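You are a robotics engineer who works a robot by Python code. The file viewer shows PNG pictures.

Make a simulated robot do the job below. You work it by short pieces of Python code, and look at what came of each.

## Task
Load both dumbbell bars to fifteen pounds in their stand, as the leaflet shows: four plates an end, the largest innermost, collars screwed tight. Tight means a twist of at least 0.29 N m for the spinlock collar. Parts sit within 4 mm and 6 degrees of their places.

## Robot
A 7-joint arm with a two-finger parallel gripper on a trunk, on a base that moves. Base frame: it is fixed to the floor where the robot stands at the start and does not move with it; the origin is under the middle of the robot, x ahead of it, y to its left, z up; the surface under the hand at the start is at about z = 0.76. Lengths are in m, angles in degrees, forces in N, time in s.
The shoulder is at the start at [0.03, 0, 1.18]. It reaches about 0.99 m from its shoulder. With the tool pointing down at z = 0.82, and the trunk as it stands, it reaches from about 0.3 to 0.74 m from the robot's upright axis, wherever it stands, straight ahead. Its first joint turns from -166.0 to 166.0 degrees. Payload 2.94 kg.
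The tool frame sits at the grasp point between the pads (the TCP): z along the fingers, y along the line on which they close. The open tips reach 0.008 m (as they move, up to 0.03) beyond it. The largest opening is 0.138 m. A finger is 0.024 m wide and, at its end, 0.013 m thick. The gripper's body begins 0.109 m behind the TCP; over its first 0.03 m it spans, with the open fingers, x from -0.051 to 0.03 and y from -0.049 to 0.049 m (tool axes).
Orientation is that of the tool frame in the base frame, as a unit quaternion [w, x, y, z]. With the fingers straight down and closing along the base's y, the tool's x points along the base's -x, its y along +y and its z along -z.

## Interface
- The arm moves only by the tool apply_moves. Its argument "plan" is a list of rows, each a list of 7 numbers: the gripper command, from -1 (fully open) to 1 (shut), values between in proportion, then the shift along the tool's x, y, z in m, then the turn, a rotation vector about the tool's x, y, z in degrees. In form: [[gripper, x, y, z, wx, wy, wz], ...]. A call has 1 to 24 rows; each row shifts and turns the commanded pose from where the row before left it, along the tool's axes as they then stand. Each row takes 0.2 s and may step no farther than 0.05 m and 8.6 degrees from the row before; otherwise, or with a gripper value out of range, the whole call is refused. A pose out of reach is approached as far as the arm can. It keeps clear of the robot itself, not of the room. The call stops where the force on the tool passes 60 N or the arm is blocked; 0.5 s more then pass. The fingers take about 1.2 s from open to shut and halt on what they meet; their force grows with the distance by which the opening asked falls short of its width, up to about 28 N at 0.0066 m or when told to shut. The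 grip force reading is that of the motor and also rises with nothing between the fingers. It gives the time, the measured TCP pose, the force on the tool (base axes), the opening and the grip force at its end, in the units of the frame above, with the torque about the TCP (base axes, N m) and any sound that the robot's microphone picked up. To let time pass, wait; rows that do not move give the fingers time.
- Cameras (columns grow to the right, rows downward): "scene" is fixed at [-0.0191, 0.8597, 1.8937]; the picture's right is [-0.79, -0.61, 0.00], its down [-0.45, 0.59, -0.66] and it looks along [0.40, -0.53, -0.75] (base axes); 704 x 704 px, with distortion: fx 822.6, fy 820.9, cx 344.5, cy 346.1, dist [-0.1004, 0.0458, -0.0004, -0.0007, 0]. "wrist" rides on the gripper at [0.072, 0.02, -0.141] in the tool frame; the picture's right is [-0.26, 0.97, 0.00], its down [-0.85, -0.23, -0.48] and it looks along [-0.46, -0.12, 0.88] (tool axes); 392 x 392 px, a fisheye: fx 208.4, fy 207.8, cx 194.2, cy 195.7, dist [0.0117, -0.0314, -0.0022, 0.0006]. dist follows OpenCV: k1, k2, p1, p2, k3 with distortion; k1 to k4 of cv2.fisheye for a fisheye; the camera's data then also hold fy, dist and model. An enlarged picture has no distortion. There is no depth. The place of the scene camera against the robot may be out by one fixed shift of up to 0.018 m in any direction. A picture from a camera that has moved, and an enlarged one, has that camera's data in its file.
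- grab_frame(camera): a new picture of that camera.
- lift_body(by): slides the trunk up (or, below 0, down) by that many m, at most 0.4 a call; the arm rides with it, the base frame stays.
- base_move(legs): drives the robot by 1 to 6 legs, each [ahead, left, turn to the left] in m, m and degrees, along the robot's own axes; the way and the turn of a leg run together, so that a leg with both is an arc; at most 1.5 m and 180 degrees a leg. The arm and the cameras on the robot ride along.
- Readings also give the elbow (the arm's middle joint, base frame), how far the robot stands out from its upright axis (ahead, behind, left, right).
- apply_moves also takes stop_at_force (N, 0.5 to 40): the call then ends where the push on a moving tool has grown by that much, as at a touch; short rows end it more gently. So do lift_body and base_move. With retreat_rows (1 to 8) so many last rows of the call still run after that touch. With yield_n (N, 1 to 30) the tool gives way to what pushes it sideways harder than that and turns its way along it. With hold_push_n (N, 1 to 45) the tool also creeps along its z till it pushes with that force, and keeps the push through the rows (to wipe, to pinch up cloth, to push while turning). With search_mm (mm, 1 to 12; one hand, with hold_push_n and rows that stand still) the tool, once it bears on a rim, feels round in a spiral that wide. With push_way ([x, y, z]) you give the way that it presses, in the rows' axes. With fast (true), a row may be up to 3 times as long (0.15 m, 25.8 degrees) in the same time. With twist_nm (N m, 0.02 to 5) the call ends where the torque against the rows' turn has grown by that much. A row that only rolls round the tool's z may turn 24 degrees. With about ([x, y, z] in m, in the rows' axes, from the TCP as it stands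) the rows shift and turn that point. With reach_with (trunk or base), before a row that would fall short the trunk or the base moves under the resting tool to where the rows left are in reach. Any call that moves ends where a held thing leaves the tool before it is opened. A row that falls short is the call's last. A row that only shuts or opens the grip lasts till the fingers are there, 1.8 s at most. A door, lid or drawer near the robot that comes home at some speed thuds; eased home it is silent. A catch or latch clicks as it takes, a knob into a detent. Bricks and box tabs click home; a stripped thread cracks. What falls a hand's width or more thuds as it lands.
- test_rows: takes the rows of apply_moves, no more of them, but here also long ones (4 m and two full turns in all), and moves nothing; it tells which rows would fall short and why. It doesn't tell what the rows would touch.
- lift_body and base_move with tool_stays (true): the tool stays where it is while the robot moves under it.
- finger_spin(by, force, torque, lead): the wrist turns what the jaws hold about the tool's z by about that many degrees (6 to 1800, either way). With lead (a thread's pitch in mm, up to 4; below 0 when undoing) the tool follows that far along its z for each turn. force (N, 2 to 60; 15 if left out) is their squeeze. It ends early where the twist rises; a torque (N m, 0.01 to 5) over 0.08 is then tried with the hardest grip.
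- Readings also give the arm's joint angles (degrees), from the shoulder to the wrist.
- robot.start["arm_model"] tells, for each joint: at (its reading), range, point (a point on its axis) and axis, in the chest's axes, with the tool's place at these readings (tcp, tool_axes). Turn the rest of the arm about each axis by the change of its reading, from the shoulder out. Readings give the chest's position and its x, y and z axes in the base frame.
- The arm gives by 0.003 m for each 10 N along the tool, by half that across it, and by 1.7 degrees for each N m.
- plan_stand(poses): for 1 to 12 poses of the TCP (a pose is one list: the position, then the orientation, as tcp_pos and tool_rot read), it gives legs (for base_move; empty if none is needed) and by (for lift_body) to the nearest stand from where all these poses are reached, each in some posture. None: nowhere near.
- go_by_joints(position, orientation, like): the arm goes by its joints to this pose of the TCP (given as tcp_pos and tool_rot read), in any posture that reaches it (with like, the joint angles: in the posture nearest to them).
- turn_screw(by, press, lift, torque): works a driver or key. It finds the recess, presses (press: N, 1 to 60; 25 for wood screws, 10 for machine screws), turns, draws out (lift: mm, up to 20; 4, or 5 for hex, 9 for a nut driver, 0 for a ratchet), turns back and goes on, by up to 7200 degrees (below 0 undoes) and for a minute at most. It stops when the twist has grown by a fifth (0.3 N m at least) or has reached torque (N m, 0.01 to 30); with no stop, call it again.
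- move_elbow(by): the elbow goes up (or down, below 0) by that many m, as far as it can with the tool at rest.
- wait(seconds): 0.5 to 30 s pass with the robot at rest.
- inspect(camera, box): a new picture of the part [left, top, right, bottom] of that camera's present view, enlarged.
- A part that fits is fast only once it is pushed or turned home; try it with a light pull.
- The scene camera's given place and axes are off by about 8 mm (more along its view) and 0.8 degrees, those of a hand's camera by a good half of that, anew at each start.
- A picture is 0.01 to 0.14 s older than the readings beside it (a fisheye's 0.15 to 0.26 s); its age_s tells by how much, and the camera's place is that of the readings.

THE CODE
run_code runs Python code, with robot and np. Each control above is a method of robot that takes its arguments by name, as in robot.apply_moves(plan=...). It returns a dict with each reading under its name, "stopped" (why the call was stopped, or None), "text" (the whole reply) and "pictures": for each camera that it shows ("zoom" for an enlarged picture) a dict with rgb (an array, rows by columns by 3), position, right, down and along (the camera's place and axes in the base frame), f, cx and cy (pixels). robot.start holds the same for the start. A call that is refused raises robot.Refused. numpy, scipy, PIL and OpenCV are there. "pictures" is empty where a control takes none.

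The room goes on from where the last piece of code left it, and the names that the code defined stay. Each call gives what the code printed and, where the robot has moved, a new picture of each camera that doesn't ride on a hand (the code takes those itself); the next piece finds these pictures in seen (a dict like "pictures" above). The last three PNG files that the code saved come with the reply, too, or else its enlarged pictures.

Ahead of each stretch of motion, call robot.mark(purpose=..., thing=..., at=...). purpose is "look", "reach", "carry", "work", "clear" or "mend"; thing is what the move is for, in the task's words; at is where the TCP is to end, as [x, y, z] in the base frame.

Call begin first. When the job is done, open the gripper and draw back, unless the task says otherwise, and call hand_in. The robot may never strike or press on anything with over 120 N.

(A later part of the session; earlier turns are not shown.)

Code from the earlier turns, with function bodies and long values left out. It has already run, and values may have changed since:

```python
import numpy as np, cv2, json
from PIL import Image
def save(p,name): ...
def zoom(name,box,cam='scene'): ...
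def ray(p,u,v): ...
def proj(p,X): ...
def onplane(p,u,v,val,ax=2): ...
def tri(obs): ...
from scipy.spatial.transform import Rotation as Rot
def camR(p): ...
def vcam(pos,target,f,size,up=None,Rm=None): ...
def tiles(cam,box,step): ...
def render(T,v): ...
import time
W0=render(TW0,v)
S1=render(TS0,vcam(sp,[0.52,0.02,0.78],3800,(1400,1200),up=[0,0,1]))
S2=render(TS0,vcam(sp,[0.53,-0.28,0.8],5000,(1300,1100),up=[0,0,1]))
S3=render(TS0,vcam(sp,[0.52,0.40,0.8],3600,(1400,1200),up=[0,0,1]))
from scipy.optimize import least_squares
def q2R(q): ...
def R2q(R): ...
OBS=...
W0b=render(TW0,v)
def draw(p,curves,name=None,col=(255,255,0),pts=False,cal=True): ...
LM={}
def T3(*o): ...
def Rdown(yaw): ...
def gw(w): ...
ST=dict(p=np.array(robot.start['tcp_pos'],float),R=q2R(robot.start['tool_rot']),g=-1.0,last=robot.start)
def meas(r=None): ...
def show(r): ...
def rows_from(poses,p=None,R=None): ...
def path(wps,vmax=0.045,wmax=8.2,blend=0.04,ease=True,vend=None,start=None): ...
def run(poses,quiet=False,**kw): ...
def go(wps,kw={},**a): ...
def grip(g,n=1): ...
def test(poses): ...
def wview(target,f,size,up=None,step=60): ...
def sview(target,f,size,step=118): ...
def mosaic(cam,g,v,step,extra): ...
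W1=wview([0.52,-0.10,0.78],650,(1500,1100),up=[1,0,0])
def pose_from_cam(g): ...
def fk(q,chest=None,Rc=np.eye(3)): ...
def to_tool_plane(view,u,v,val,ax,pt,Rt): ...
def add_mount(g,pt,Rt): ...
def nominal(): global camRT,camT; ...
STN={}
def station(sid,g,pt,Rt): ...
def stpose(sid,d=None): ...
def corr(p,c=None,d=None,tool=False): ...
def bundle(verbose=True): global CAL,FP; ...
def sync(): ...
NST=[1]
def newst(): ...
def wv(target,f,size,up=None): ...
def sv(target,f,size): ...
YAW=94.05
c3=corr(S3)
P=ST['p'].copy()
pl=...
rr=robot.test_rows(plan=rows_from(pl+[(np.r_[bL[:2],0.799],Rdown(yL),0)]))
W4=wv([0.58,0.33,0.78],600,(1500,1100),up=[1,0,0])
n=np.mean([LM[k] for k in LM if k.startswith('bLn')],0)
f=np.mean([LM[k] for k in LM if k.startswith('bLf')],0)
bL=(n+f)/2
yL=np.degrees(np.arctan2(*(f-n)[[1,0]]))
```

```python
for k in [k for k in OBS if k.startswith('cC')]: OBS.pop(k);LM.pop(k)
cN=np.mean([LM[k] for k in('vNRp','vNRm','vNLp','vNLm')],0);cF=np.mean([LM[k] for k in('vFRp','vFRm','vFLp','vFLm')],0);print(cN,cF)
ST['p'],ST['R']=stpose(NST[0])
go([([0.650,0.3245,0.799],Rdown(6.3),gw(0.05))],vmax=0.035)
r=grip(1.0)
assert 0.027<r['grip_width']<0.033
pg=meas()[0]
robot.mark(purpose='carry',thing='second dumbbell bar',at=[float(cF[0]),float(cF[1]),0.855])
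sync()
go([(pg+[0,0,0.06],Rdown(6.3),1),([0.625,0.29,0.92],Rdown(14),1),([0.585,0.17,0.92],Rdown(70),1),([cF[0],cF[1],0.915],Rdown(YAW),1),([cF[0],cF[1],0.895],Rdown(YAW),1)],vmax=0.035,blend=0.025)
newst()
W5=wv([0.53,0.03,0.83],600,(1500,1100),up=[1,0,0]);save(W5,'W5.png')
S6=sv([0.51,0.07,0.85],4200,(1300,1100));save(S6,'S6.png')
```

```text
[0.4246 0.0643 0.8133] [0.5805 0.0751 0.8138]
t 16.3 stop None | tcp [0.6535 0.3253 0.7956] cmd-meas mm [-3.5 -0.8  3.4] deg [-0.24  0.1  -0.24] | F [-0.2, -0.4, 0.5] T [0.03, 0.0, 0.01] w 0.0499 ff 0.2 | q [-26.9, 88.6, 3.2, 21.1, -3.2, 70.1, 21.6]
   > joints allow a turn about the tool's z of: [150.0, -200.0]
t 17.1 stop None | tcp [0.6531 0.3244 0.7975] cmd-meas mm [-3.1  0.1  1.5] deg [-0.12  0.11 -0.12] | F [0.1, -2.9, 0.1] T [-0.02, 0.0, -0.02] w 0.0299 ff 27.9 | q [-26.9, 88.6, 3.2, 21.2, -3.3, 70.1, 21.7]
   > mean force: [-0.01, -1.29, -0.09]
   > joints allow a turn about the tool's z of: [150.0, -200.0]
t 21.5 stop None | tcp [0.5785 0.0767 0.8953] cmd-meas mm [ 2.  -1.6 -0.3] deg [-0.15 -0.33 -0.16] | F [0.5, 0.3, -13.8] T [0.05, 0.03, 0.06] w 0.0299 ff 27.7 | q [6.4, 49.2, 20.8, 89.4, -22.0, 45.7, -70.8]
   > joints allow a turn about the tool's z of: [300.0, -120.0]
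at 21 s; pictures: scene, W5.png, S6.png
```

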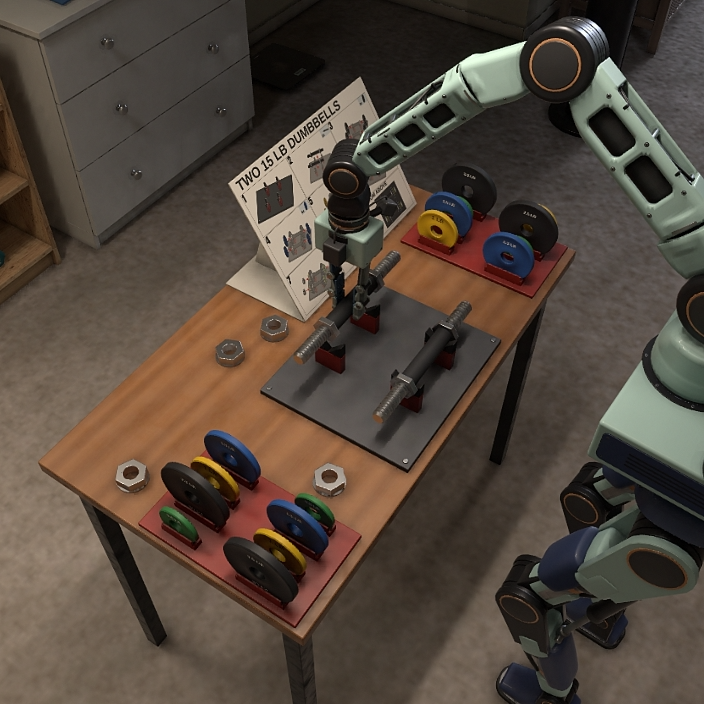

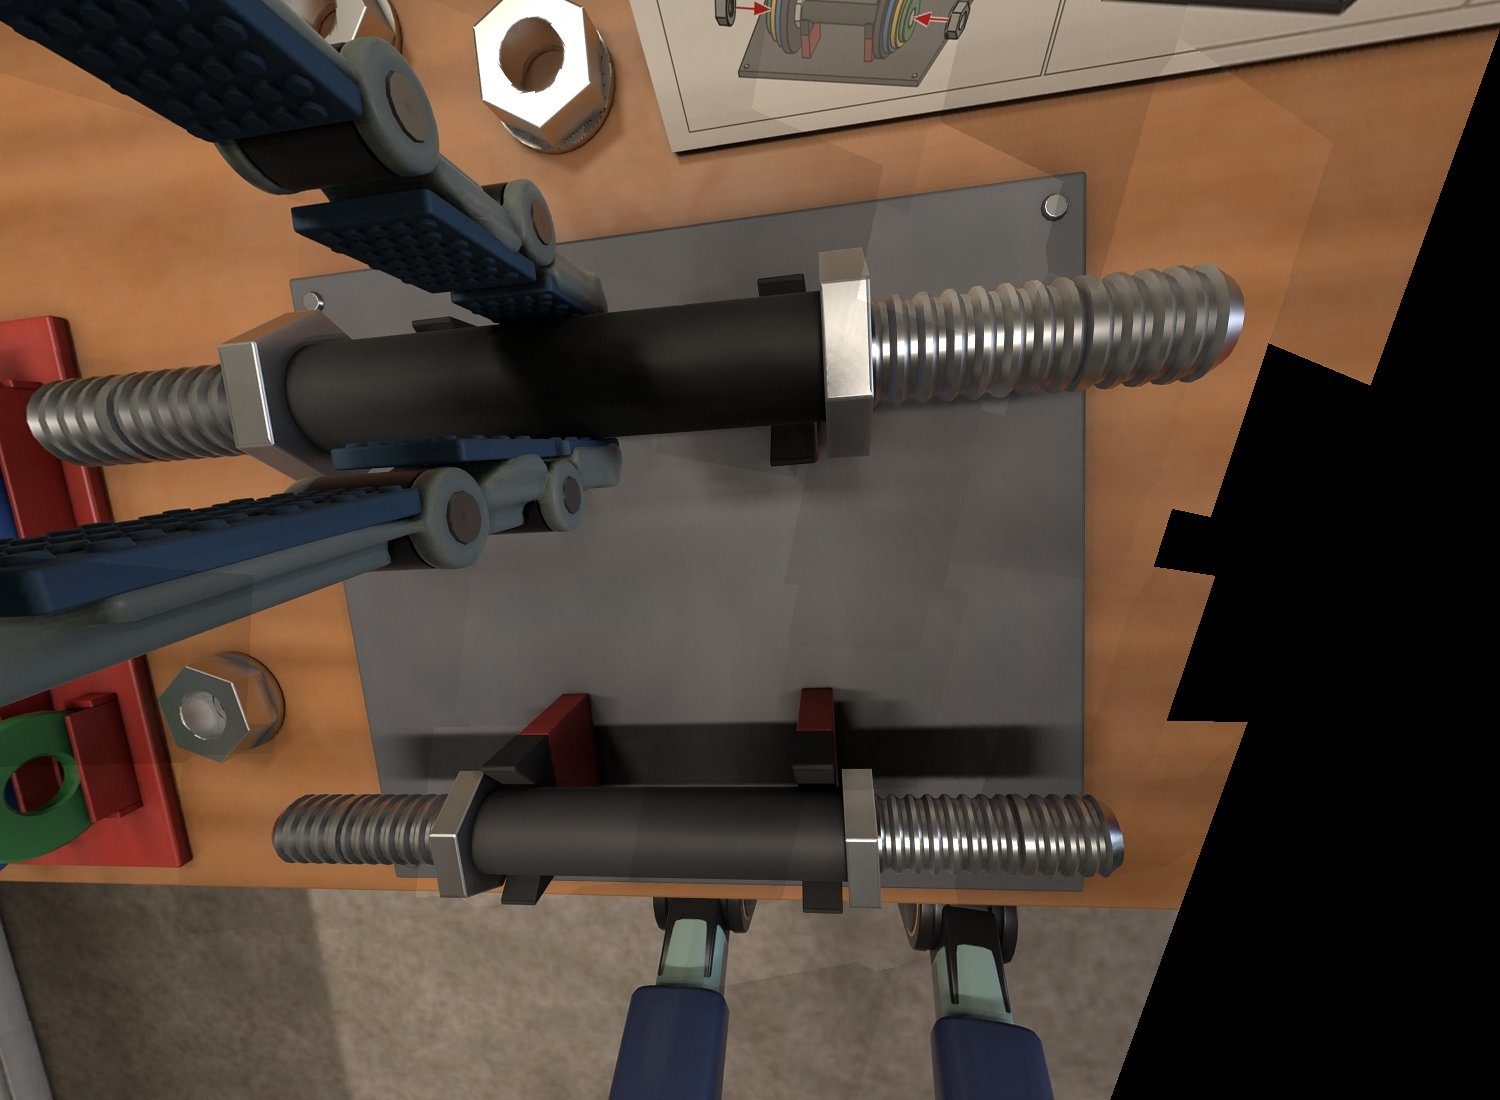

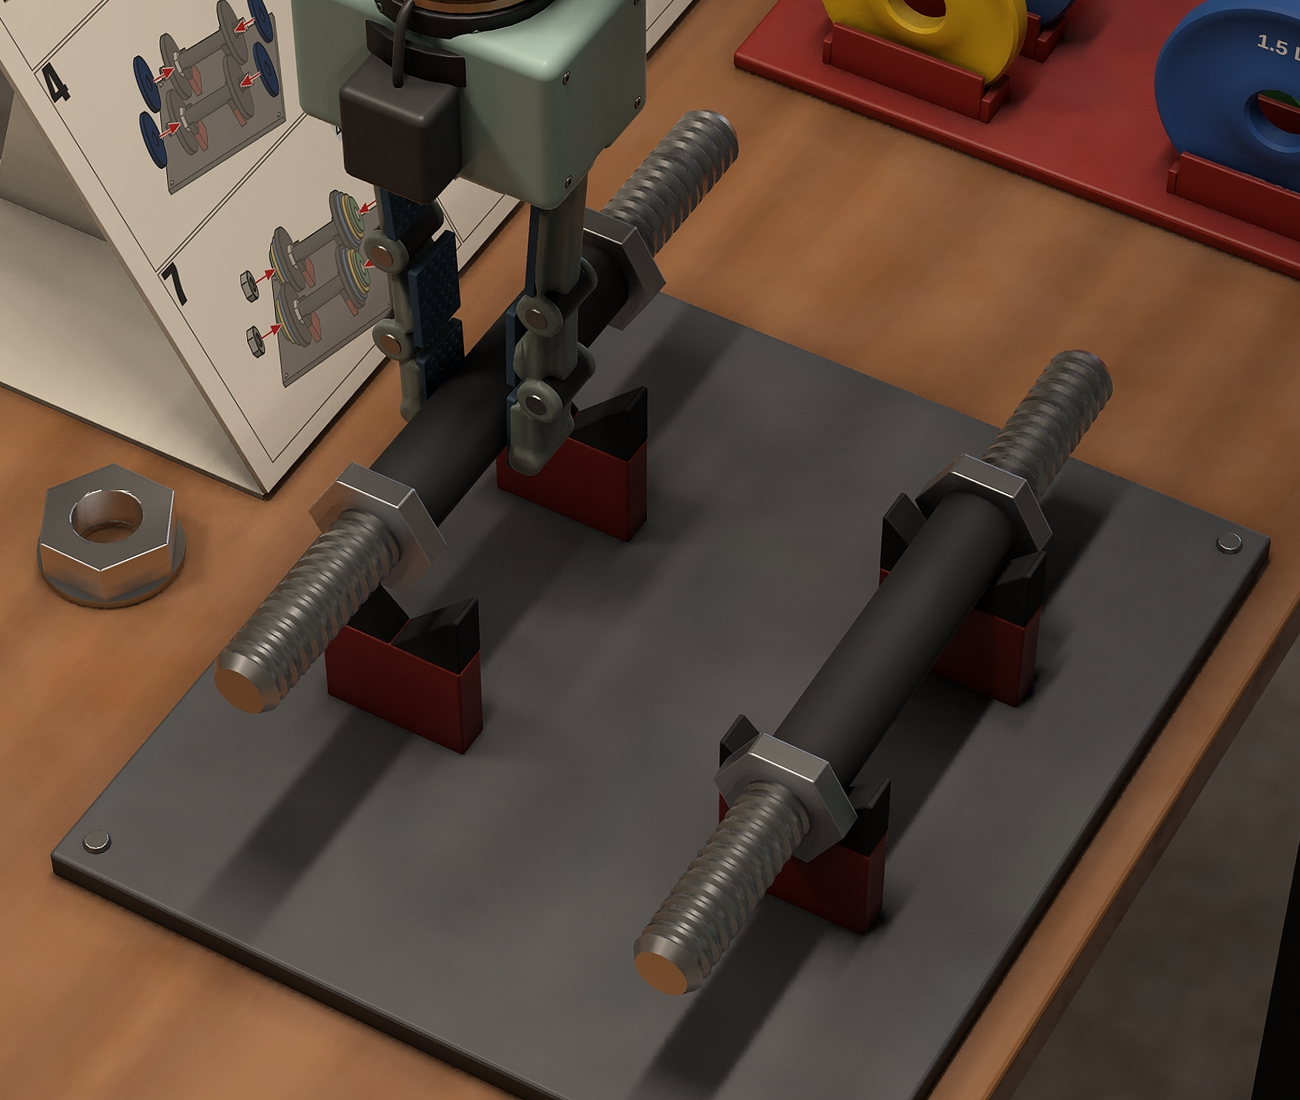

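```python
OBS['sFR'].append((W5,1055,206));OBS['sFL'].append((W5,312,301));OBS['lfL'].append((W5,676,153));OBS['rLN'].append((W5,187,863))
for k,a,b in[('L+i',(353,463),(255,342)),('L-i',(414,489),(272,444)),('L-o',(396,507),(240,446)),('L+o',(336,481),(220,345)),('R-o',(636,227),(872,395)),('R-i',(621,244),(827,398))]: OBS['h2'+k]=[(S6,*a),(W5,*b)]
for k,a,b in[('L+i',(763,734),(457,835)),('L-i',(826,760),(464,896)),('L-o',(813,779),(440,896)),('L+o',(749,753),(431,835)),('R+o',(965,454),(878,840)),('R-o',(1026,479),(881,907)),('R-i',(1013,497),(850,907)),('R+i',(953,471),(846,840))]: OBS['nb'+k]=[(S6,*a),(W5,*b)]
import io,contextlib
with contextlib.redirect_stdout(io.StringIO()) as bf: bundle()
print('\n'.join(l for l in bf.getvalue().split('\n') if l[:2] in('sc','sd','st','h2','nb','sF','sN',"('",'vN','vF')))
cN=np.mean([LM[k] for k in('vNRp','vNRm','vNLp','vNLm')],0);cF=np.mean([LM[k] for k in('vFRp','vFRm','vFLp','vFLm')],0);print(cN,cF)
A=np.array([np.cos(np.radians(YAW)),np.sin(np.radians(YAW)),0]);B=np.array([A[1],-A[0],0])
for pre,c in(('h2',cF),('nb',cN)):
    for k in LM:
        if k.startswith(pre): print(k,np.round([(LM[k]-c)@B*1000,(LM[k]-c)@A*1000,(LM[k]-c)[2]*1000],1))
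print(stpose(NST[0])[0])
```

```text
scene [0.0027 0.0068 0.002 ] [0.1065 0.2433 0.0874] wrist [-0.0023  0.0039  0.0067] [ 0.0018 -0.043  -0.1441] fp [0.0117 0.001  0.0355 0.0081 0.0297] cost 87.29521926764573
sd [0.0024 0.0021 0.0023] [0.0004 0.0003 0.0009] [0.0736 0.0896 0.0686]
st 0 [-0.03  0.08  0.07] [ 0.05 -0.05  0.01]
st 1 [0.07 0.08 1.24] [0.02 0.23 0.11]
st 2 [-0.15 -0.07 -0.33] [0.13 0.02 0.02]
st 4 [-0.09 -0.08  0.19] [-0.03 -0.01 -0.03]
st 5 [ 0.22 -0.02 -1.33] [-0.03 -0.08 -0.64]
sFR [ 0.6516 -0.0785  0.7718] [0.0006 0.0004 0.0011]
sNR [ 0.3757 -0.0977  0.7718] [0.0004 0.0004 0.0011]
sFL [0.6293 0.2375 0.7717] [0.0004 0.0004 0.001 ]
sNL [0.3536 0.2176 0.7718] [0.0005 0.0006 0.001 ]
vNRp [0.4281 0.014  0.8137] [0.0004 0.0004 0.0011]
vNRm [0.429  0.0008 0.813 ] [0.0004 0.0004 0.0011]
vNLp [0.4198 0.1273 0.8139] [0.0004 0.0005 0.0011]
vNLm [0.421  0.1144 0.8133] [0.0004 0.0005 0.0011]
vFRp [0.5842 0.0248 0.814 ] [0.0005 0.0004 0.0011]
vFRm [0.585  0.0116 0.8135] [0.0006 0.0005 0.0012]
vFLp [0.5759 0.1388 0.814 ] [0.0004 0.0004 0.001 ]
vFLm [0.5765 0.1255 0.8136] [0.0004 0.0004 0.001 ]
h2L+i [0.5862 0.1397 0.8983] [0.0005 0.0005 0.0011]
h2L-i [0.5625 0.1383 0.8987] [0.0005 0.0005 0.001 ]
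h2L-o [0.5623 0.1476 0.8983] [0.0004 0.0005 0.001 ]
h2L+o [0.5858 0.1492 0.8983] [0.0005 0.0005 0.001 ]
h2R-o [ 0.5711 -0.0035  0.8992] [0.0005 0.0005 0.0012]
h2R-i [0.5709 0.0058 0.8986] [0.0005 0.0005 0.0012]
nbL+i [0.4309 0.1306 0.8554] [0.0005 0.0005 0.0011]
nbL-i [0.4082 0.1293 0.8564] [0.0004 0.0005 0.0011]
nbL-o [0.4075 0.1383 0.8565] [0.0004 0.0006 0.0011]
nbL+o [0.4303 0.14   0.8558] [0.0004 0.0005 0.0011]
nbR+o [ 0.4409 -0.0113  0.856 ] [0.0004 0.0006 0.0011]
nbR-o [ 0.4178 -0.0128  0.856 ] [0.0004 0.0006 0.0011]
nbR-i [ 0.4171 -0.0031  0.8562] [0.0005 0.0006 0.0011]
nbR+i [ 0.4402 -0.0017  0.8563] [0.0005 0.0006 0.0011]
('vNLm', 'w', 0, array([-0.8763,  0.2928]))
('lfL', 'w', 1, array([-0.5593,  1.5285]))
('rLN', 'w', 0, array([-0.7257,  3.5246]))
('fing', 'w', 0, array([-1.0294,  0.0474]))
('fing', 'w', 0, array([-0.8071, -0.0064]))
('fing', 'w', 0, array([ 1.1556, -0.2924]))
('fing', 's', 0, array([-0.1232,  1.0482]))
('fing', 's', 1, array([ 0.5079, -1.0092]))
('fing', 's', 1, array([-0.2047,  1.2428]))
('fing', 'w', 1, array([ 0.0697, -1.4957]))
[0.4244 0.0641 0.8135] [0.5804 0.0751 0.8138]
h2L+i [10.3 64.  84.5]
h2L-i [-13.4  64.2  85. ]
h2L-o [-12.9  73.5  84.5]
h2L+o [10.7 73.5 84.5]
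h2R-o [-14.8 -77.8  85.4]
h2R-i [-14.4 -68.5  84.9]
nbL+i [11.1 65.8 42. ]
nbL-i [-11.6  66.1  42.9]
nbL-o [-11.7  75.1  43. ]
nbL+o [11.2 75.3 42.3]
nbR+o [ 11.1 -76.4  42.6]
nbR-o [-12.1 -76.3  42.5]
nbR-i [-12.1 -66.6  42.8]
nbR+i [ 11.  -66.7  42.9]
[0.5784 0.0767 0.8949]
at 21 s; pictures: none, as the robot has not moved
```

```python
OBS['rLN']=OBS['rLN'][:2]
for sid in STN:
    s=STN[sid];pc,Rc=pose_from_cam(s['g']);print(sid,np.round((pc-s['pt'])*1000,1),np.round(np.degrees(Rot.from_matrix(Rc@s['Rt'].T).as_rotvec()),2),np.round(np.degrees(Rot.from_matrix(s['Rt']@Rdown(0).T).as_rotvec()),2))
print(W5['tiles'][0]['age_s'],W5['tiles'][-1]['age_s'],W5['tiles'][0]['position'],W5['tiles'][-1]['position'],STN[5]['g']['position'])
# bar relative to the posts: mid offset
mid=(np.mean([LM[k] for k in('h2L+i','h2L-i','h2L-o','h2L+o')],0))
d=np.array([-1.35-0.8,(68.8-73.15)/2])/1000
print('offset B,A',d)
pc=ST['p']+0.0019*B+0.0022*A
Rt_=Rot.from_euler('z',0.4,degrees=True).as_matrix()@ST['R']
go([(pc+[0,0,-0.036],Rt_,1)],vmax=0.02)
r=run([(pc+[0,0,-0.036-0.003*i],Rt_,1) for i in range(1,6)],stop_at_force=8)
newst()
W6=wv([0.58,0.055,0.83],700,(1200,600),up=[1,0,0]);save(W6,'W6.png')
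```

```text
0 [-1.  -0.5 -0. ] [-0.02 -0.06  0.03] [0. 0. 0.]
1 [-0.3 -0.  -1.2] [0.05 0.07 0.1 ] [ 0.11 -0.23  3.44]
2 [-1.9  0.1  0.3] [ 0.06 -0.16 -0.08] [ 0.39  0.26 94.37]
3 [0.6 1.  0.8] [-0.01  0.07 -0.08] [-0.13  0.26 94.3 ]
4 [ 0.1 -0.5 -1.1] [-0.07  0.01 -0.06] [0.   0.23 6.07]
5 [-0.6  0.   1.9] [-0.12  0.01 -0.04] [ 0.39  0.13 94.21]
0.231 0.231 [0.5636 0.0032 1.0385] [0.5636 0.0032 1.0385] [0.5636 0.0032 1.0385]
offset B,A [-0.0022 -0.0022]
t 22.4 stop None | tcp [0.5815 0.0771 0.858 ] cmd-meas mm [0.8 0.4 1. ] deg [ 0.07  0.25 -0.01] | F [0.2, -0.7, -13.8] T [0.06, 0.01, -0.01] w 0.0299 ff 27.9 | q [5.2, 53.2, 19.5, 88.5, -23.5, 42.0, -70.0]
   > joints allow a turn about the tool's z of: [300.0, -120.0]
t 23.8 stop stopped in row 5: the force on the tool changed by as much as was asked; the commanded pose now lies on the row's line, as far along as the tool got | tcp [0.5796 0.078  0.8522] cmd-meas mm [ 2.7 -0.5 -8.2] deg [-0.08  0.08 -0.01] | F [-1.4, 0.1, -12.2] T [-0.08, 0.02, -0.11] w 0.0299 ff 28.1 | q [5.1, 54.0, 19.2, 88.3, -23.6, 41.6, -69.9]
   > joints allow a turn about the tool's z of: [300.0, -120.0]
   > stopped in row 5: the force on the tool changed by as much as was asked; the commanded pose now lies on the row's line, as far along as the tool got
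at 24 s; pictures: scene, W6.png
```

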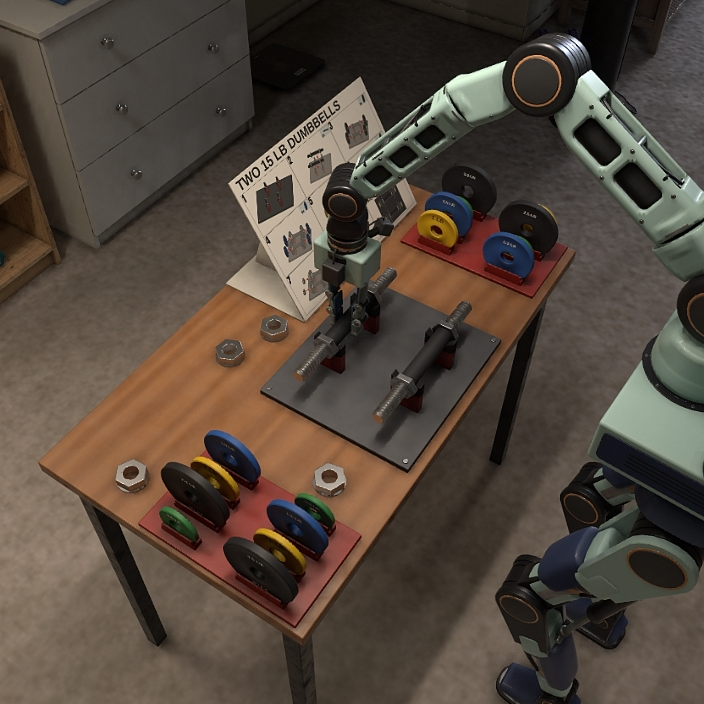

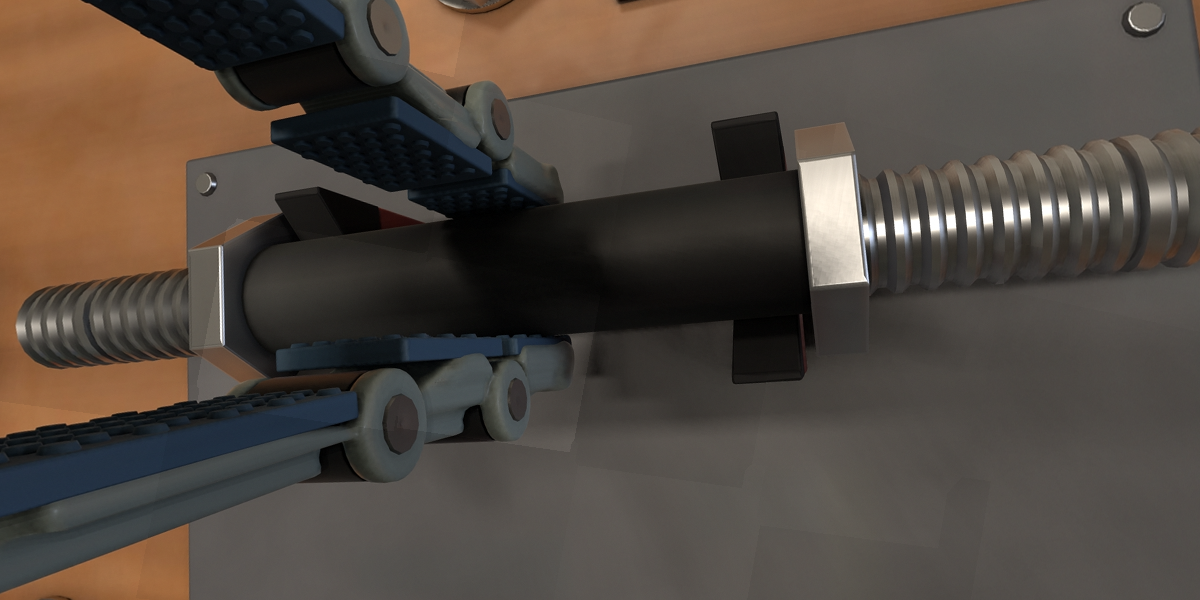

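```python
def stpose(sid,d=None):
    s=STN[sid];d=s['d'] if d is None else d
    pc,Rc=pose_from_cam(s['g'])
    Rm=Rot.from_matrix([Rc,s['Rt']]).mean().as_matrix()
    return 0.15*pc+0.85*s['pt']+d[:3],Rot.from_rotvec(d[3:]).as_matrix()@Rm
with contextlib.redirect_stdout(io.StringIO()) as bf: bundle()
print('\n'.join(l for l in bf.getvalue().split('\n') if l[:2] in('sc','sd','st','sF','sN',"('",'rR','rL')))
cN=np.mean([LM[k] for k in('vNRp','vNRm','vNLp','vNLm')],0);cF=np.mean([LM[k] for k in('vFRp','vFRm','vFLp','vFLm')],0);print(cN,cF)
O=(cN+cF)/2;O[2]=0
def loc(X): X=np.array(X)-O; return np.array([X@B,X@A,X[2]])
def wor(b,a,z): return O+b*B+a*A+np.array([0,0,z])
for nm,a,b in[('yF',(422,493),(962,213)),('bN',(861,593),(1035,500)),('kN',(950,412),(1257,468)),('kF',(570,233),(1249,158))]:
    print(nm,loc(T3((S2,*a),(W0,*b))))
for nm,a,b in[('bF',(632,502),(555,622))]:
    print(nm,loc(T3((S3,*a),(W4,*b))))
print([loc(LM[k]) for k in('rRN','rRF','rLN','rLF')],loc(cN),loc(cF))
def onA(view,u,v,a):
    o,d=ray(corr(view),u,v);return o+d*(a-(o-O)@A)/(d@A)
```

```text
scene [0.0034 0.0068 0.0014] [0.0934 0.249  0.0768] wrist [-0.0025  0.004   0.0069] [ 0.0065 -0.0197 -0.1605] fp [0.0117 0.0009 0.0354 0.0081 0.0296] cost 78.60870811228467
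sd [0.0024 0.0021 0.0023] [0.0004 0.0003 0.0009] [0.0731 0.0944 0.0688]
st 0 [-0.05  0.05  0.07] [ 0.05 -0.07  0.  ]
st 1 [0.15 0.17 0.9 ] [0.02 0.21 0.1 ]
st 2 [-0.4  -0.03 -0.27] [0.13 0.02 0.03]
st 4 [-0.07 -0.13  0.15] [-0.02 -0.01 -0.02]
st 5 [ 0.35 -0.05 -0.87] [-0.04 -0.09 -0.52]
sFR [ 0.652  -0.0784  0.7718] [0.0005 0.0004 0.0011]
sNR [ 0.376  -0.0976  0.7718] [0.0004 0.0004 0.0011]
sFL [0.6294 0.2374 0.7717] [0.0004 0.0005 0.001 ]
sNL [0.3539 0.2176 0.7718] [0.0005 0.0006 0.001 ]
rRN [ 0.3758 -0.2477  0.7651] [0.0005 0.0006 0.0013]
rRF [ 0.6738 -0.2274  0.7646] [0.001  0.0006 0.0015]
rLN [0.3325 0.3672 0.7659] [0.0014 0.0011 0.0016]
rLF [0.6293 0.3878 0.765 ] [0.0008 0.0007 0.0014]
('sNR', 's', None, array([0.1848, 0.8099]))
('vNLm', 'w', 0, array([-0.8811,  0.3072]))
('rRN', 'w', 0, array([-0.3841,  0.8007]))
('lfL', 'w', 1, array([-0.6499,  1.4313]))
('rLN', 's', None, array([-0.8117, -0.6751]))
('rLN', 'w', 0, array([-1.5561,  0.3682]))
('vFLm', 's', None, array([ 0.8786, -0.174 ]))
('fing', 'w', 0, array([-0.9711,  0.0737]))
('fing', 'w', 0, array([ 1.1423, -0.2655]))
('fing', 's', 0, array([-0.1443,  1.0018]))
('fing', 's', 1, array([ 0.5171, -1.0272]))
('fing', 's', 1, array([-0.1772,  1.2386]))
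('fing', 'w', 1, array([ 0.0688, -1.4623]))
[0.4247 0.0642 0.8135] [0.5806 0.0751 0.8138]
yF [ 0.0784 -0.3244  0.8112]
bN [-0.0773 -0.3254  0.8173]
kN [-0.0774 -0.4113  0.8281]
kF [ 0.0791 -0.4561  0.8268]
bF [0.0797 0.3292 0.8102]
[array([-0.1489, -0.3076,  0.7651]), array([ 0.1498, -0.3084,  0.7646]), array([-0.1487,  0.3088,  0.7659]), array([0.1489, 0.3084, 0.765 ])] [-0.0781  0.      0.8135] [ 0.0781 -0.      0.8138]
at 24 s; pictures: none, as the robot has not moved
```

```python
from scipy.ndimage import map_coordinates,gaussian_filter
from scipy.spatial import ConvexHull
def circ(c,a,r,th):
    u=np.cross(a,[0,0,1.]) if abs(a[2])<0.9 else np.cross(a,[1.,0,0]);u/=np.linalg.norm(u);w=np.cross(u,a)
    return c+r*(np.outer(np.cos(th),u)+np.outer(np.sin(th),w))
def axis_of(yaw,tilt): # deg, relative to bar direction A
    y=np.radians(YAW+yaw);t=np.radians(tilt);return np.array([np.cos(y)*np.cos(t),np.sin(y)*np.cos(t),np.sin(t)])
DIM={'k':dict(R=.061,t=.017),'b':dict(R=.052,t=.0145),'y':dict(R=.045,t=.012),'g':dict(R=.034,t=.011)}
SH=dict(ch=.0015,rh=.0135,hc=.0015)
TH=np.linspace(0,2*np.pi,120,endpoint=False)
def plate_curves(c,a,R,t,cam,sh=SH):
    s=np.sign((cam-c)@a);ch=sh['ch']
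    return dict(rimF=circ(c+s*a*(t/2-ch),a,R,TH),rimB=circ(c-s*a*(t/2-ch),a,R,TH),face=circ(c+s*a*t/2,a,R-ch,TH),
                holeF=circ(c+s*a*(t/2-sh['hc']),a,sh['rh'],TH),holeB=circ(c-s*a*(t/2-sh['hc']),a,sh['rh'],TH),holeO=circ(c+s*a*t/2,a,sh['rh']+sh['hc'],TH))
PL={}
for side,rows in((-1,dict(N='bgky',F='ybgk')),(1,dict(N='gbyk',F='bykg'))):
    for row,cols in rows.items():
        for i,cl in enumerate(cols):
            PL[cl+('R' if side<0 else 'L')+row]=dict(c=wor(-.078 if row=='N' else .078,side*(0.331+0.044*i),0.7655+DIM[cl]['R']),yaw=0.,tilt=0.,col=cl)
def pl_draw(view,names,name=None,crop=None,scale=1):
    cv=[];q=corr(view)
    for k in names:
        p=PL[k];d=DIM[p['col']]
        C=plate_curves(p['c'],axis_of(p['yaw'],p['tilt']),d['R'],d['t'],q['position'])
        cv+=[C[x][::3] for x in('rimF','rimB','holeF')]
    im=draw(view,cv,pts=True,col=(255,0,255))
    if name: Image.fromarray(im).save(name)
    return im
RR=[k for k in PL if k[1]=='R'];LL=[k for k in PL if k[1]=='L']
pl_draw(S2,RR,'o1.png');pl_draw(S3,LL,'o2.png');pl_draw(W4,LL,'o3.png');
```

```text
at 24 s; pictures: o1.png, o2.png, o3.png
```

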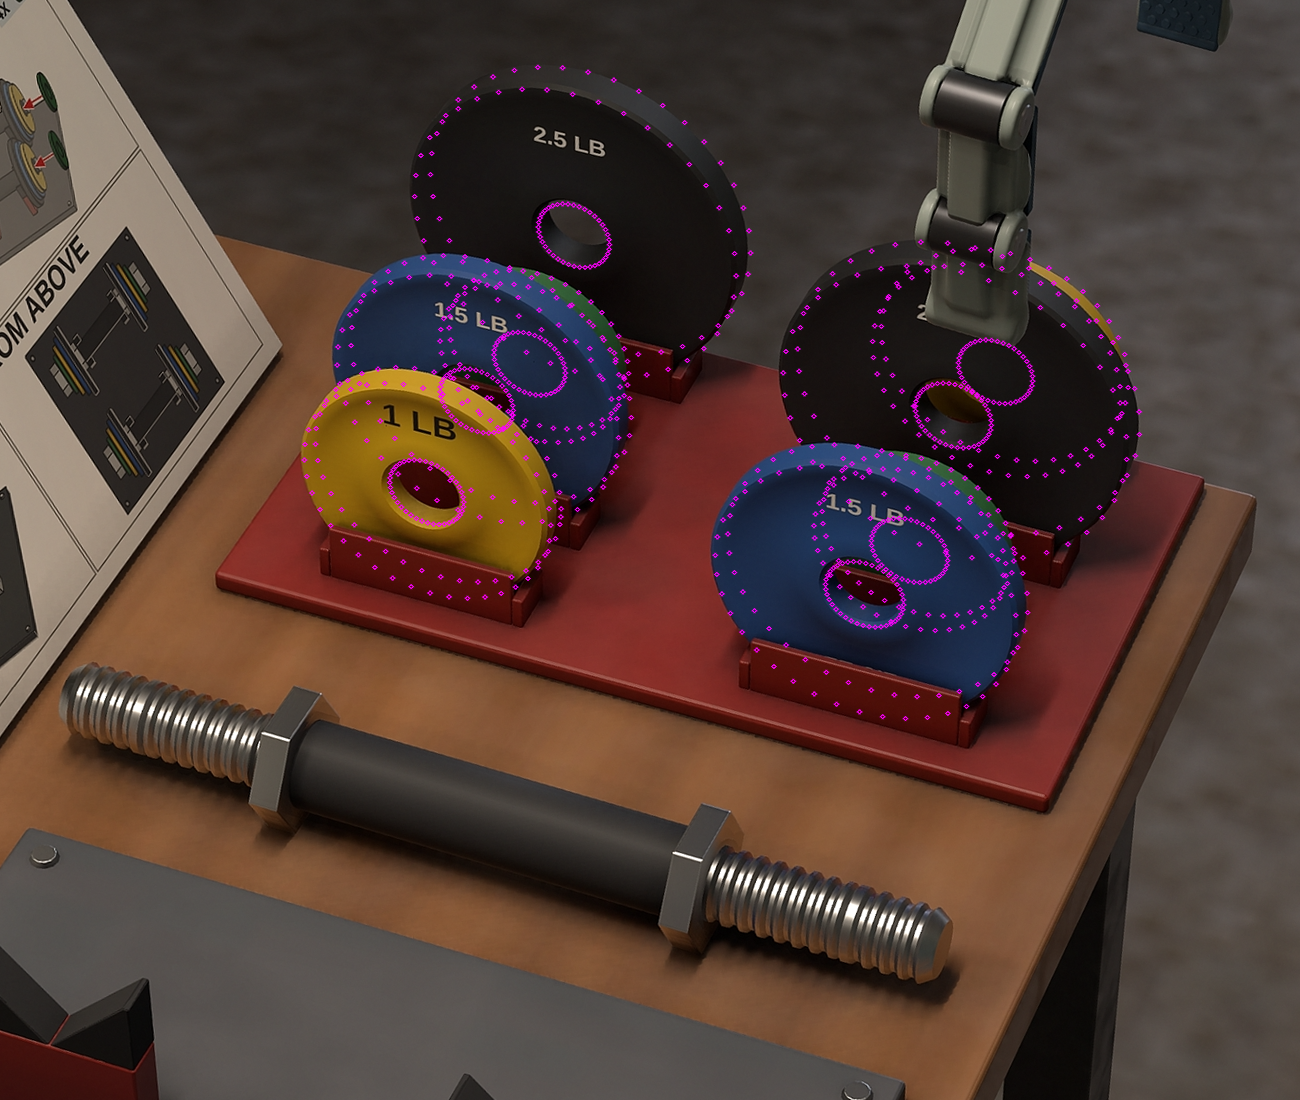

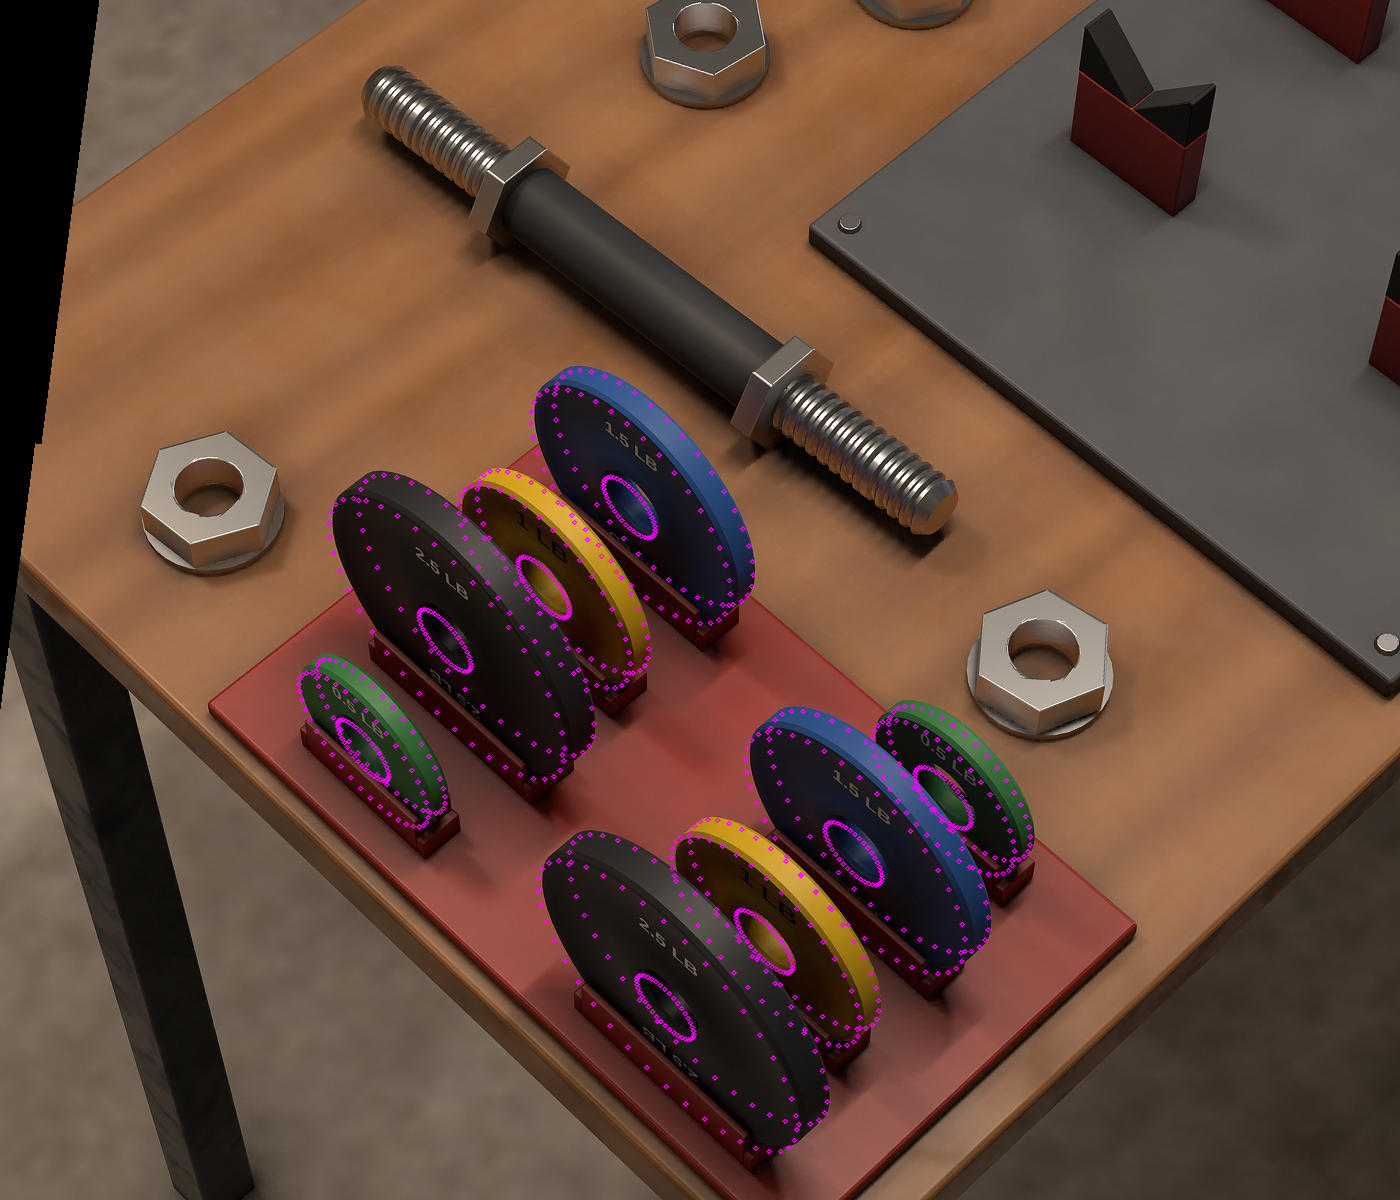

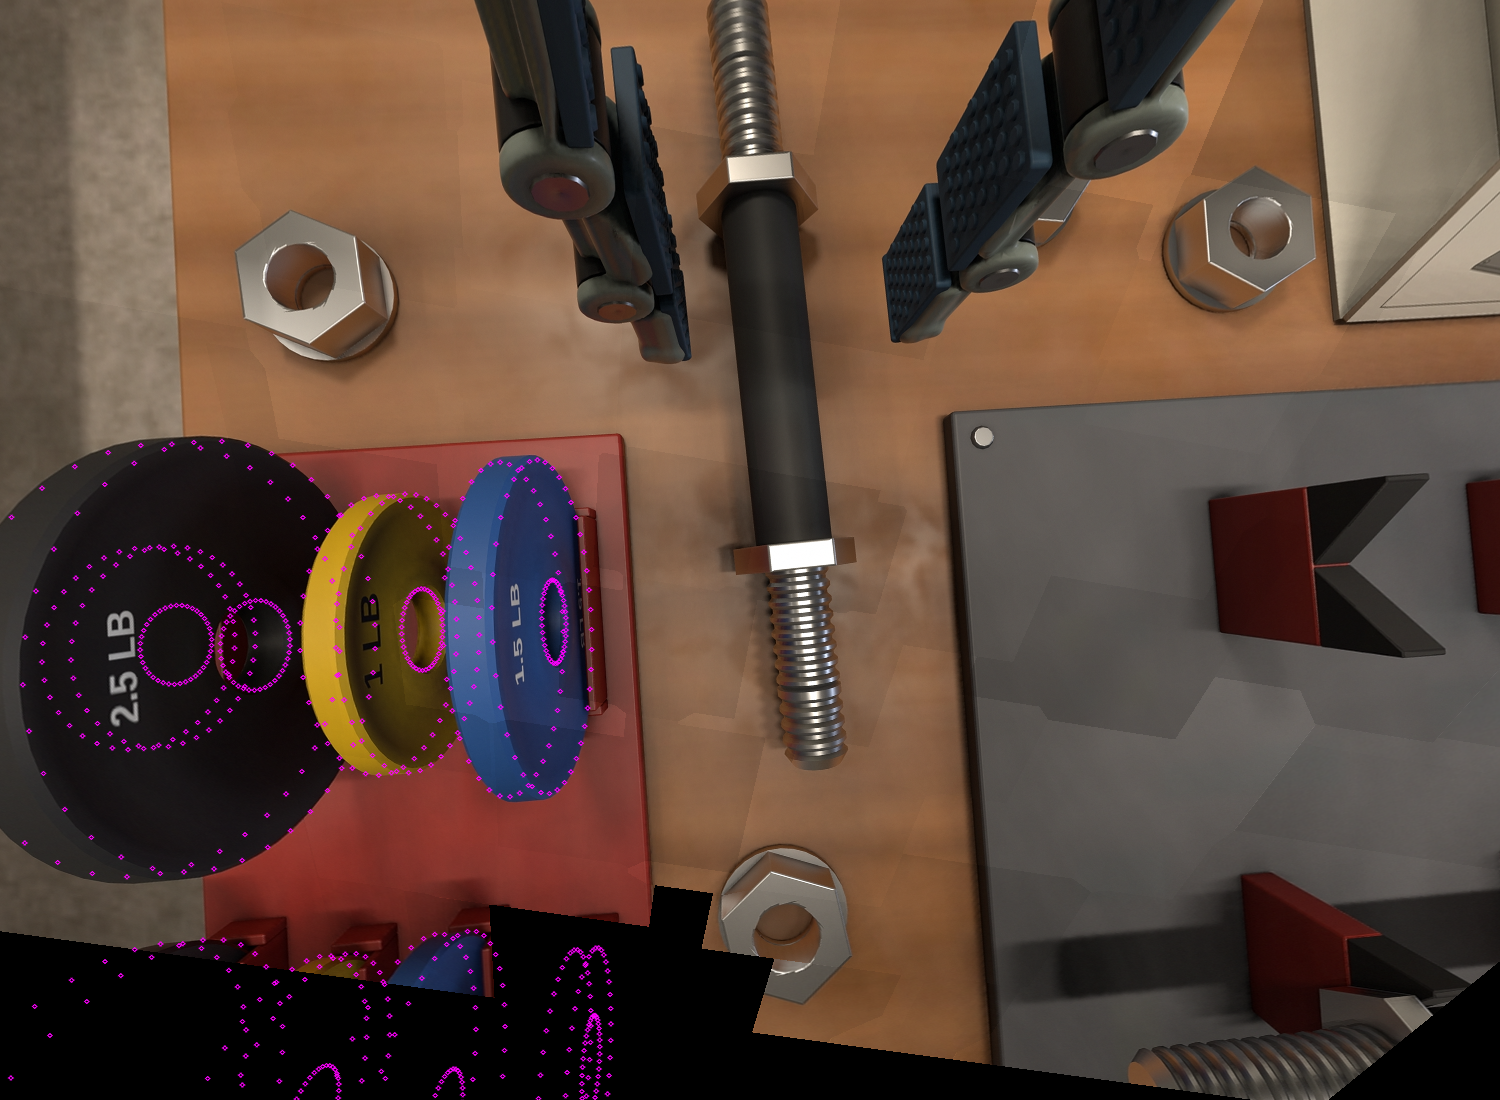

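```python
def prep(view):
    if 'lab' not in view:
        im=np.sqrt(view['rgb'].astype(float)+4)
        view['lab']=np.stack([gaussian_filter(im[...,i],1.0) for i in range(3)])
        view['valid']=cv2.erode((view['rgb'].sum(2)>0).astype(np.uint8),np.ones((15,15),np.uint8))
    return view['lab']
def hit_disc(cam,P,c,a,R,t,rh=0.0):
    """does the segment cam->P pass the disc (three planes)"""
    out=np.zeros(len(P),bool);D=P-cam
    for s in(-0.45,0,0.45):
        lam=((c+s*t*a-cam)@a)/(D@a);X=cam+D*lam[:,None]-(c+s*t*a);r=np.linalg.norm(X,axis=1)
        out|=(lam>0)&(lam<1)&(r<R)&(r>rh)
    return out
def feats(c,a,R,t,cam,sh):
    C=plate_curves(c,a,R,t,cam,sh);s=np.sign((cam-c)@a);rad=circ(np.zeros(3),a,1,TH);vis={}
    vd=lambda P:(cam-P)/np.linalg.norm(cam-P,axis=1)[:,None]
    nf=lambda k:(vd(C[k])*rad).sum(1)
    vis['rimF']=np.ones(len(TH),bool);vis['rimB']=nf('rimB')>0.05
    vis['face']=np.zeros(len(TH),bool);vis['holeO']=np.zeros(len(TH),bool)
    graz=abs(vd(c[None])[0]@a)
    # at a grazing view the far outline is the face's edge, not the rim's
    ca=np.abs(vd(C['rimF'])@a); far=(-nf('rimF')>ca)
    vis['face']=far;vis['rimF']=~far
    nearh=nf('holeF')>np.abs(vd(C['holeF'])@a)
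    vis['holeO']=nearh;vis['holeF']=~nearh
    vis['holeB']=(nf('holeB')<-0.05)&~hit_disc(cam,C['holeB'],c+s*a*(t/2-sh['hc']),a,R,0,sh['rh']-0.002)
    return C,vis
def search(view,q,P,vis,rng_m,thr=0.12):
    L=prep(view);uv=proj(q,P);tg=np.roll(uv,-1,0)-np.roll(uv,1,0);n=np.stack([tg[:,1],-tg[:,0]],1);n/=np.linalg.norm(n,axis=1)[:,None]+1e-9
    dist=np.linalg.norm(P-q['position'],axis=1);ppm=q['f']/np.median(dist);k=max(3,int(np.ceil(rng_m*ppm)))
    H,W=view['rgb'].shape[:2]
    ok=vis&((P-q['position'])@q['along']>0.02)&(uv[:,0]>k+3)&(uv[:,0]<W-k-4)&(uv[:,1]>k+3)&(uv[:,1]<H-k-4)
    idx=np.where(ok)[0];idx=idx[view['valid'][uv[idx,1].astype(int),uv[idx,0].astype(int)]>0]
    if len(idx)==0: return idx,np.zeros((0,2)),np.zeros((0,2)),ppm
    s=np.arange(-k-1,k+1.01,0.5);tn=np.stack([-n[idx,1],n[idx,0]],1)
    prof=0
    for o in(-1.5,0,1.5):
        X=uv[idx,None]+n[idx,None]*s[None,:,None]+tn[:,None]*o
        prof=prof+np.stack([map_coordinates(L[i],[X[...,1],X[...,0]],order=1) for i in range(3)],-1)/3
    g=np.linalg.norm(prof[:,2:]-prof[:,:-2],axis=-1);ss=s[1:-1]
    gw_=g*np.exp(-0.5*(ss/(k*0.9))**2);j=gw_.argmax(1);good=(g[np.arange(len(j)),j]>thr)&(j>0)&(j<len(ss)-1)
    return idx[good],uv[idx[good]]+n[idx[good]]*ss[j[good]][:,None],n[idx[good]],ppm
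def fit_rack(items,views,fitdim=False,its=(0.002,0.0015,0.001,0.0008),present=None):
    cols=sorted({PL[k]['col'] for k in items})
    for rng in its:
        M=[]
        for vw,sg in views:
            q=corr(vw);cam=q['position']
            for k in items:
                p=PL[k];d=DIM[p['col']];a=axis_of(p['yaw'],p['tilt'])
                if np.linalg.norm(np.cross((p['c']-cam)/np.linalg.norm(p['c']-cam),q['along']))>0.9: continue
                C,vis=feats(p['c'],a,d['R'],d['t'],cam,SH)
                for f in C:
                    v=vis[f]&(C[f][:,2]>0.79)
                    for k2 in (present or PL):
                        if k2!=k:
                            p2=PL[k2];v&=~hit_disc(cam,C[f],p2['c'],axis_of(p2['yaw'],p2['tilt']),DIM[p2['col']]['R']+0.003,DIM[p2['col']]['t'])
                    idx,uv,n,ppm=search(vw,q,C[f],v,rng)
                    if len(idx): M.append((k,f,q,idx,uv,n,ppm,sg))
        def unpack(x):
            Pp={k:x[5*i:5*i+5] for i,k in enumerate(items)};o=5*len(items)
            D={c:dict(DIM[c]) for c in DIM};sh=dict(SH)
            if fitdim:
                for i,c in enumerate(cols): D[c]=dict(R=x[o+2*i],t=x[o+2*i+1])
                sh=dict(ch=x[-3],rh=x[-2],hc=x[-1])
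            return Pp,D,sh
        x0=np.concatenate([np.r_[PL[k]['c'],PL[k]['yaw']/1000,PL[k]['tilt']/1000] for k in items]+([[DIM[c]['R'],DIM[c]['t']] for c in cols]+[[SH['ch'],SH['rh'],SH['hc']]] if fitdim else []))
        def res(x):
            Pp,D,sh=unpack(x);r=[];cache={}
            for k,f,q,idx,uv,n,ppm,sg in M:
                key=(k,id(q))
                if key not in cache:
                    z=Pp[k];d=D[PL[k]['col']];cache[key]=plate_curves(z[:3],axis_of(z[3]*1000,z[4]*1000),d['R'],d['t'],q['position'],sh)
                r.append(((proj(q,cache[key][f][idx])-uv)*n).sum(1)/ppm/sg)
            for k in items:
                z=Pp[k];r.append([z[3]*1000/0.5,z[4]*1000/1.5,(z[2]-0.765-D[PL[k]['col']]['R'])/0.0002])
            return np.concatenate(r)
        s=least_squares(res,x0,loss='cauchy',x_scale=0.001,max_nfev=8)
        Pp,D,sh=unpack(s.x)
        for k in items: PL[k].update(c=Pp[k][:3].copy(),yaw=Pp[k][3]*1000,tilt=Pp[k][4]*1000)
        DIM.update(D);SH.update(sh)
    for k in items: print(k,np.round(loc(PL[k]['c'])*1000,1),round(PL[k]['yaw'],1),round(PL[k]['tilt'],1),sum(len(m[3]) for m in M if m[0]==k))
    print({c:{a:round(b*1000,1) for a,b in DIM[c].items()} for c in DIM},{a:round(b*1000,2) for a,b in SH.items()},'med res',np.median(np.abs(s.fun)))
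t=time.time()
fit_rack(RR,[(S2,.0003),(W0,.0004),(W1,.0004)],fitdim=True,its=(0.002,0.0012,0.0009));print(time.time()-t)
fit_rack(LL,[(S3,.0003),(W4,.0003),(W0b,.0008)],fitdim=False,its=(0.002,0.0012,0.0009))
pl_draw(S2,RR,'o1.png');pl_draw(W0,RR,'o2.png');pl_draw(W4,LL,'o3.png');
```

```text
bRN [ -77.8 -329.1  819.5] -0.1 -0.2 774
gRN [ -78.3 -373.   801.6] -0.7 -0.2 231
kRN [ -77.8 -417.6  828. ] -0.2 -0.5 482
yRN [ -91.2 -427.8  846. ] 0.7 9.6 34
yRF [  78.6 -329.3  811.4] -0.3 -1.2 684
bRF [  78.2 -373.3  819. ] -0.3 -0.2 577
gRF [  78.  -417.2  800.9] -0.6 -0.2 246
kRF [  78.7 -461.9  827.5] -0.2 -0.5 518
{'k': {'R': np.float64(61.2), 't': np.float64(13.4)}, 'b': {'R': np.float64(51.9), 't': np.float64(11.2)}, 'y': {'R': np.float64(44.9), 't': np.float64(9.3)}, 'g': {'R': np.float64(33.9), 't': np.float64(8.9)}} {'ch': np.float64(-0.14), 'rh': np.float64(14.58), 'hc': np.float64(-0.23)} med res 0.5240866223558502
25.934882164001465
gLN [-78.1 329.5 800.9] -0.3 0.0 399
bLN [-78.2 373.5 819.2] -0.2 -0.0 481
yLN [-78.  418.2 811.2] 0.5 0.0 252
kLN [-77.9 461.5 827.2] -0.2 -0.1 255
bLF [ 78.  329.9 819.3] -0.0 -0.0 654
yLF [ 78.1 374.2 810.8] 0.0 0.7 489
kLF [ 78.  417.9 828.2] -0.4 0.3 559
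gLF [ 79.2 461.  798.4] -0.0 -0.0 213
{'k': {'R': np.float64(61.2), 't': np.float64(13.4)}, 'b': {'R': np.float64(51.9), 't': np.float64(11.2)}, 'y': {'R': np.float64(44.9), 't': np.float64(9.3)}, 'g': {'R': np.float64(33.9), 't': np.float64(8.9)}} {'ch': np.float64(-0.14), 'rh': np.float64(14.58), 'hc': np.float64(-0.23)} med res 0.4790766216989931
at 24 s; pictures: o1.png, o2.png, o3.png
```

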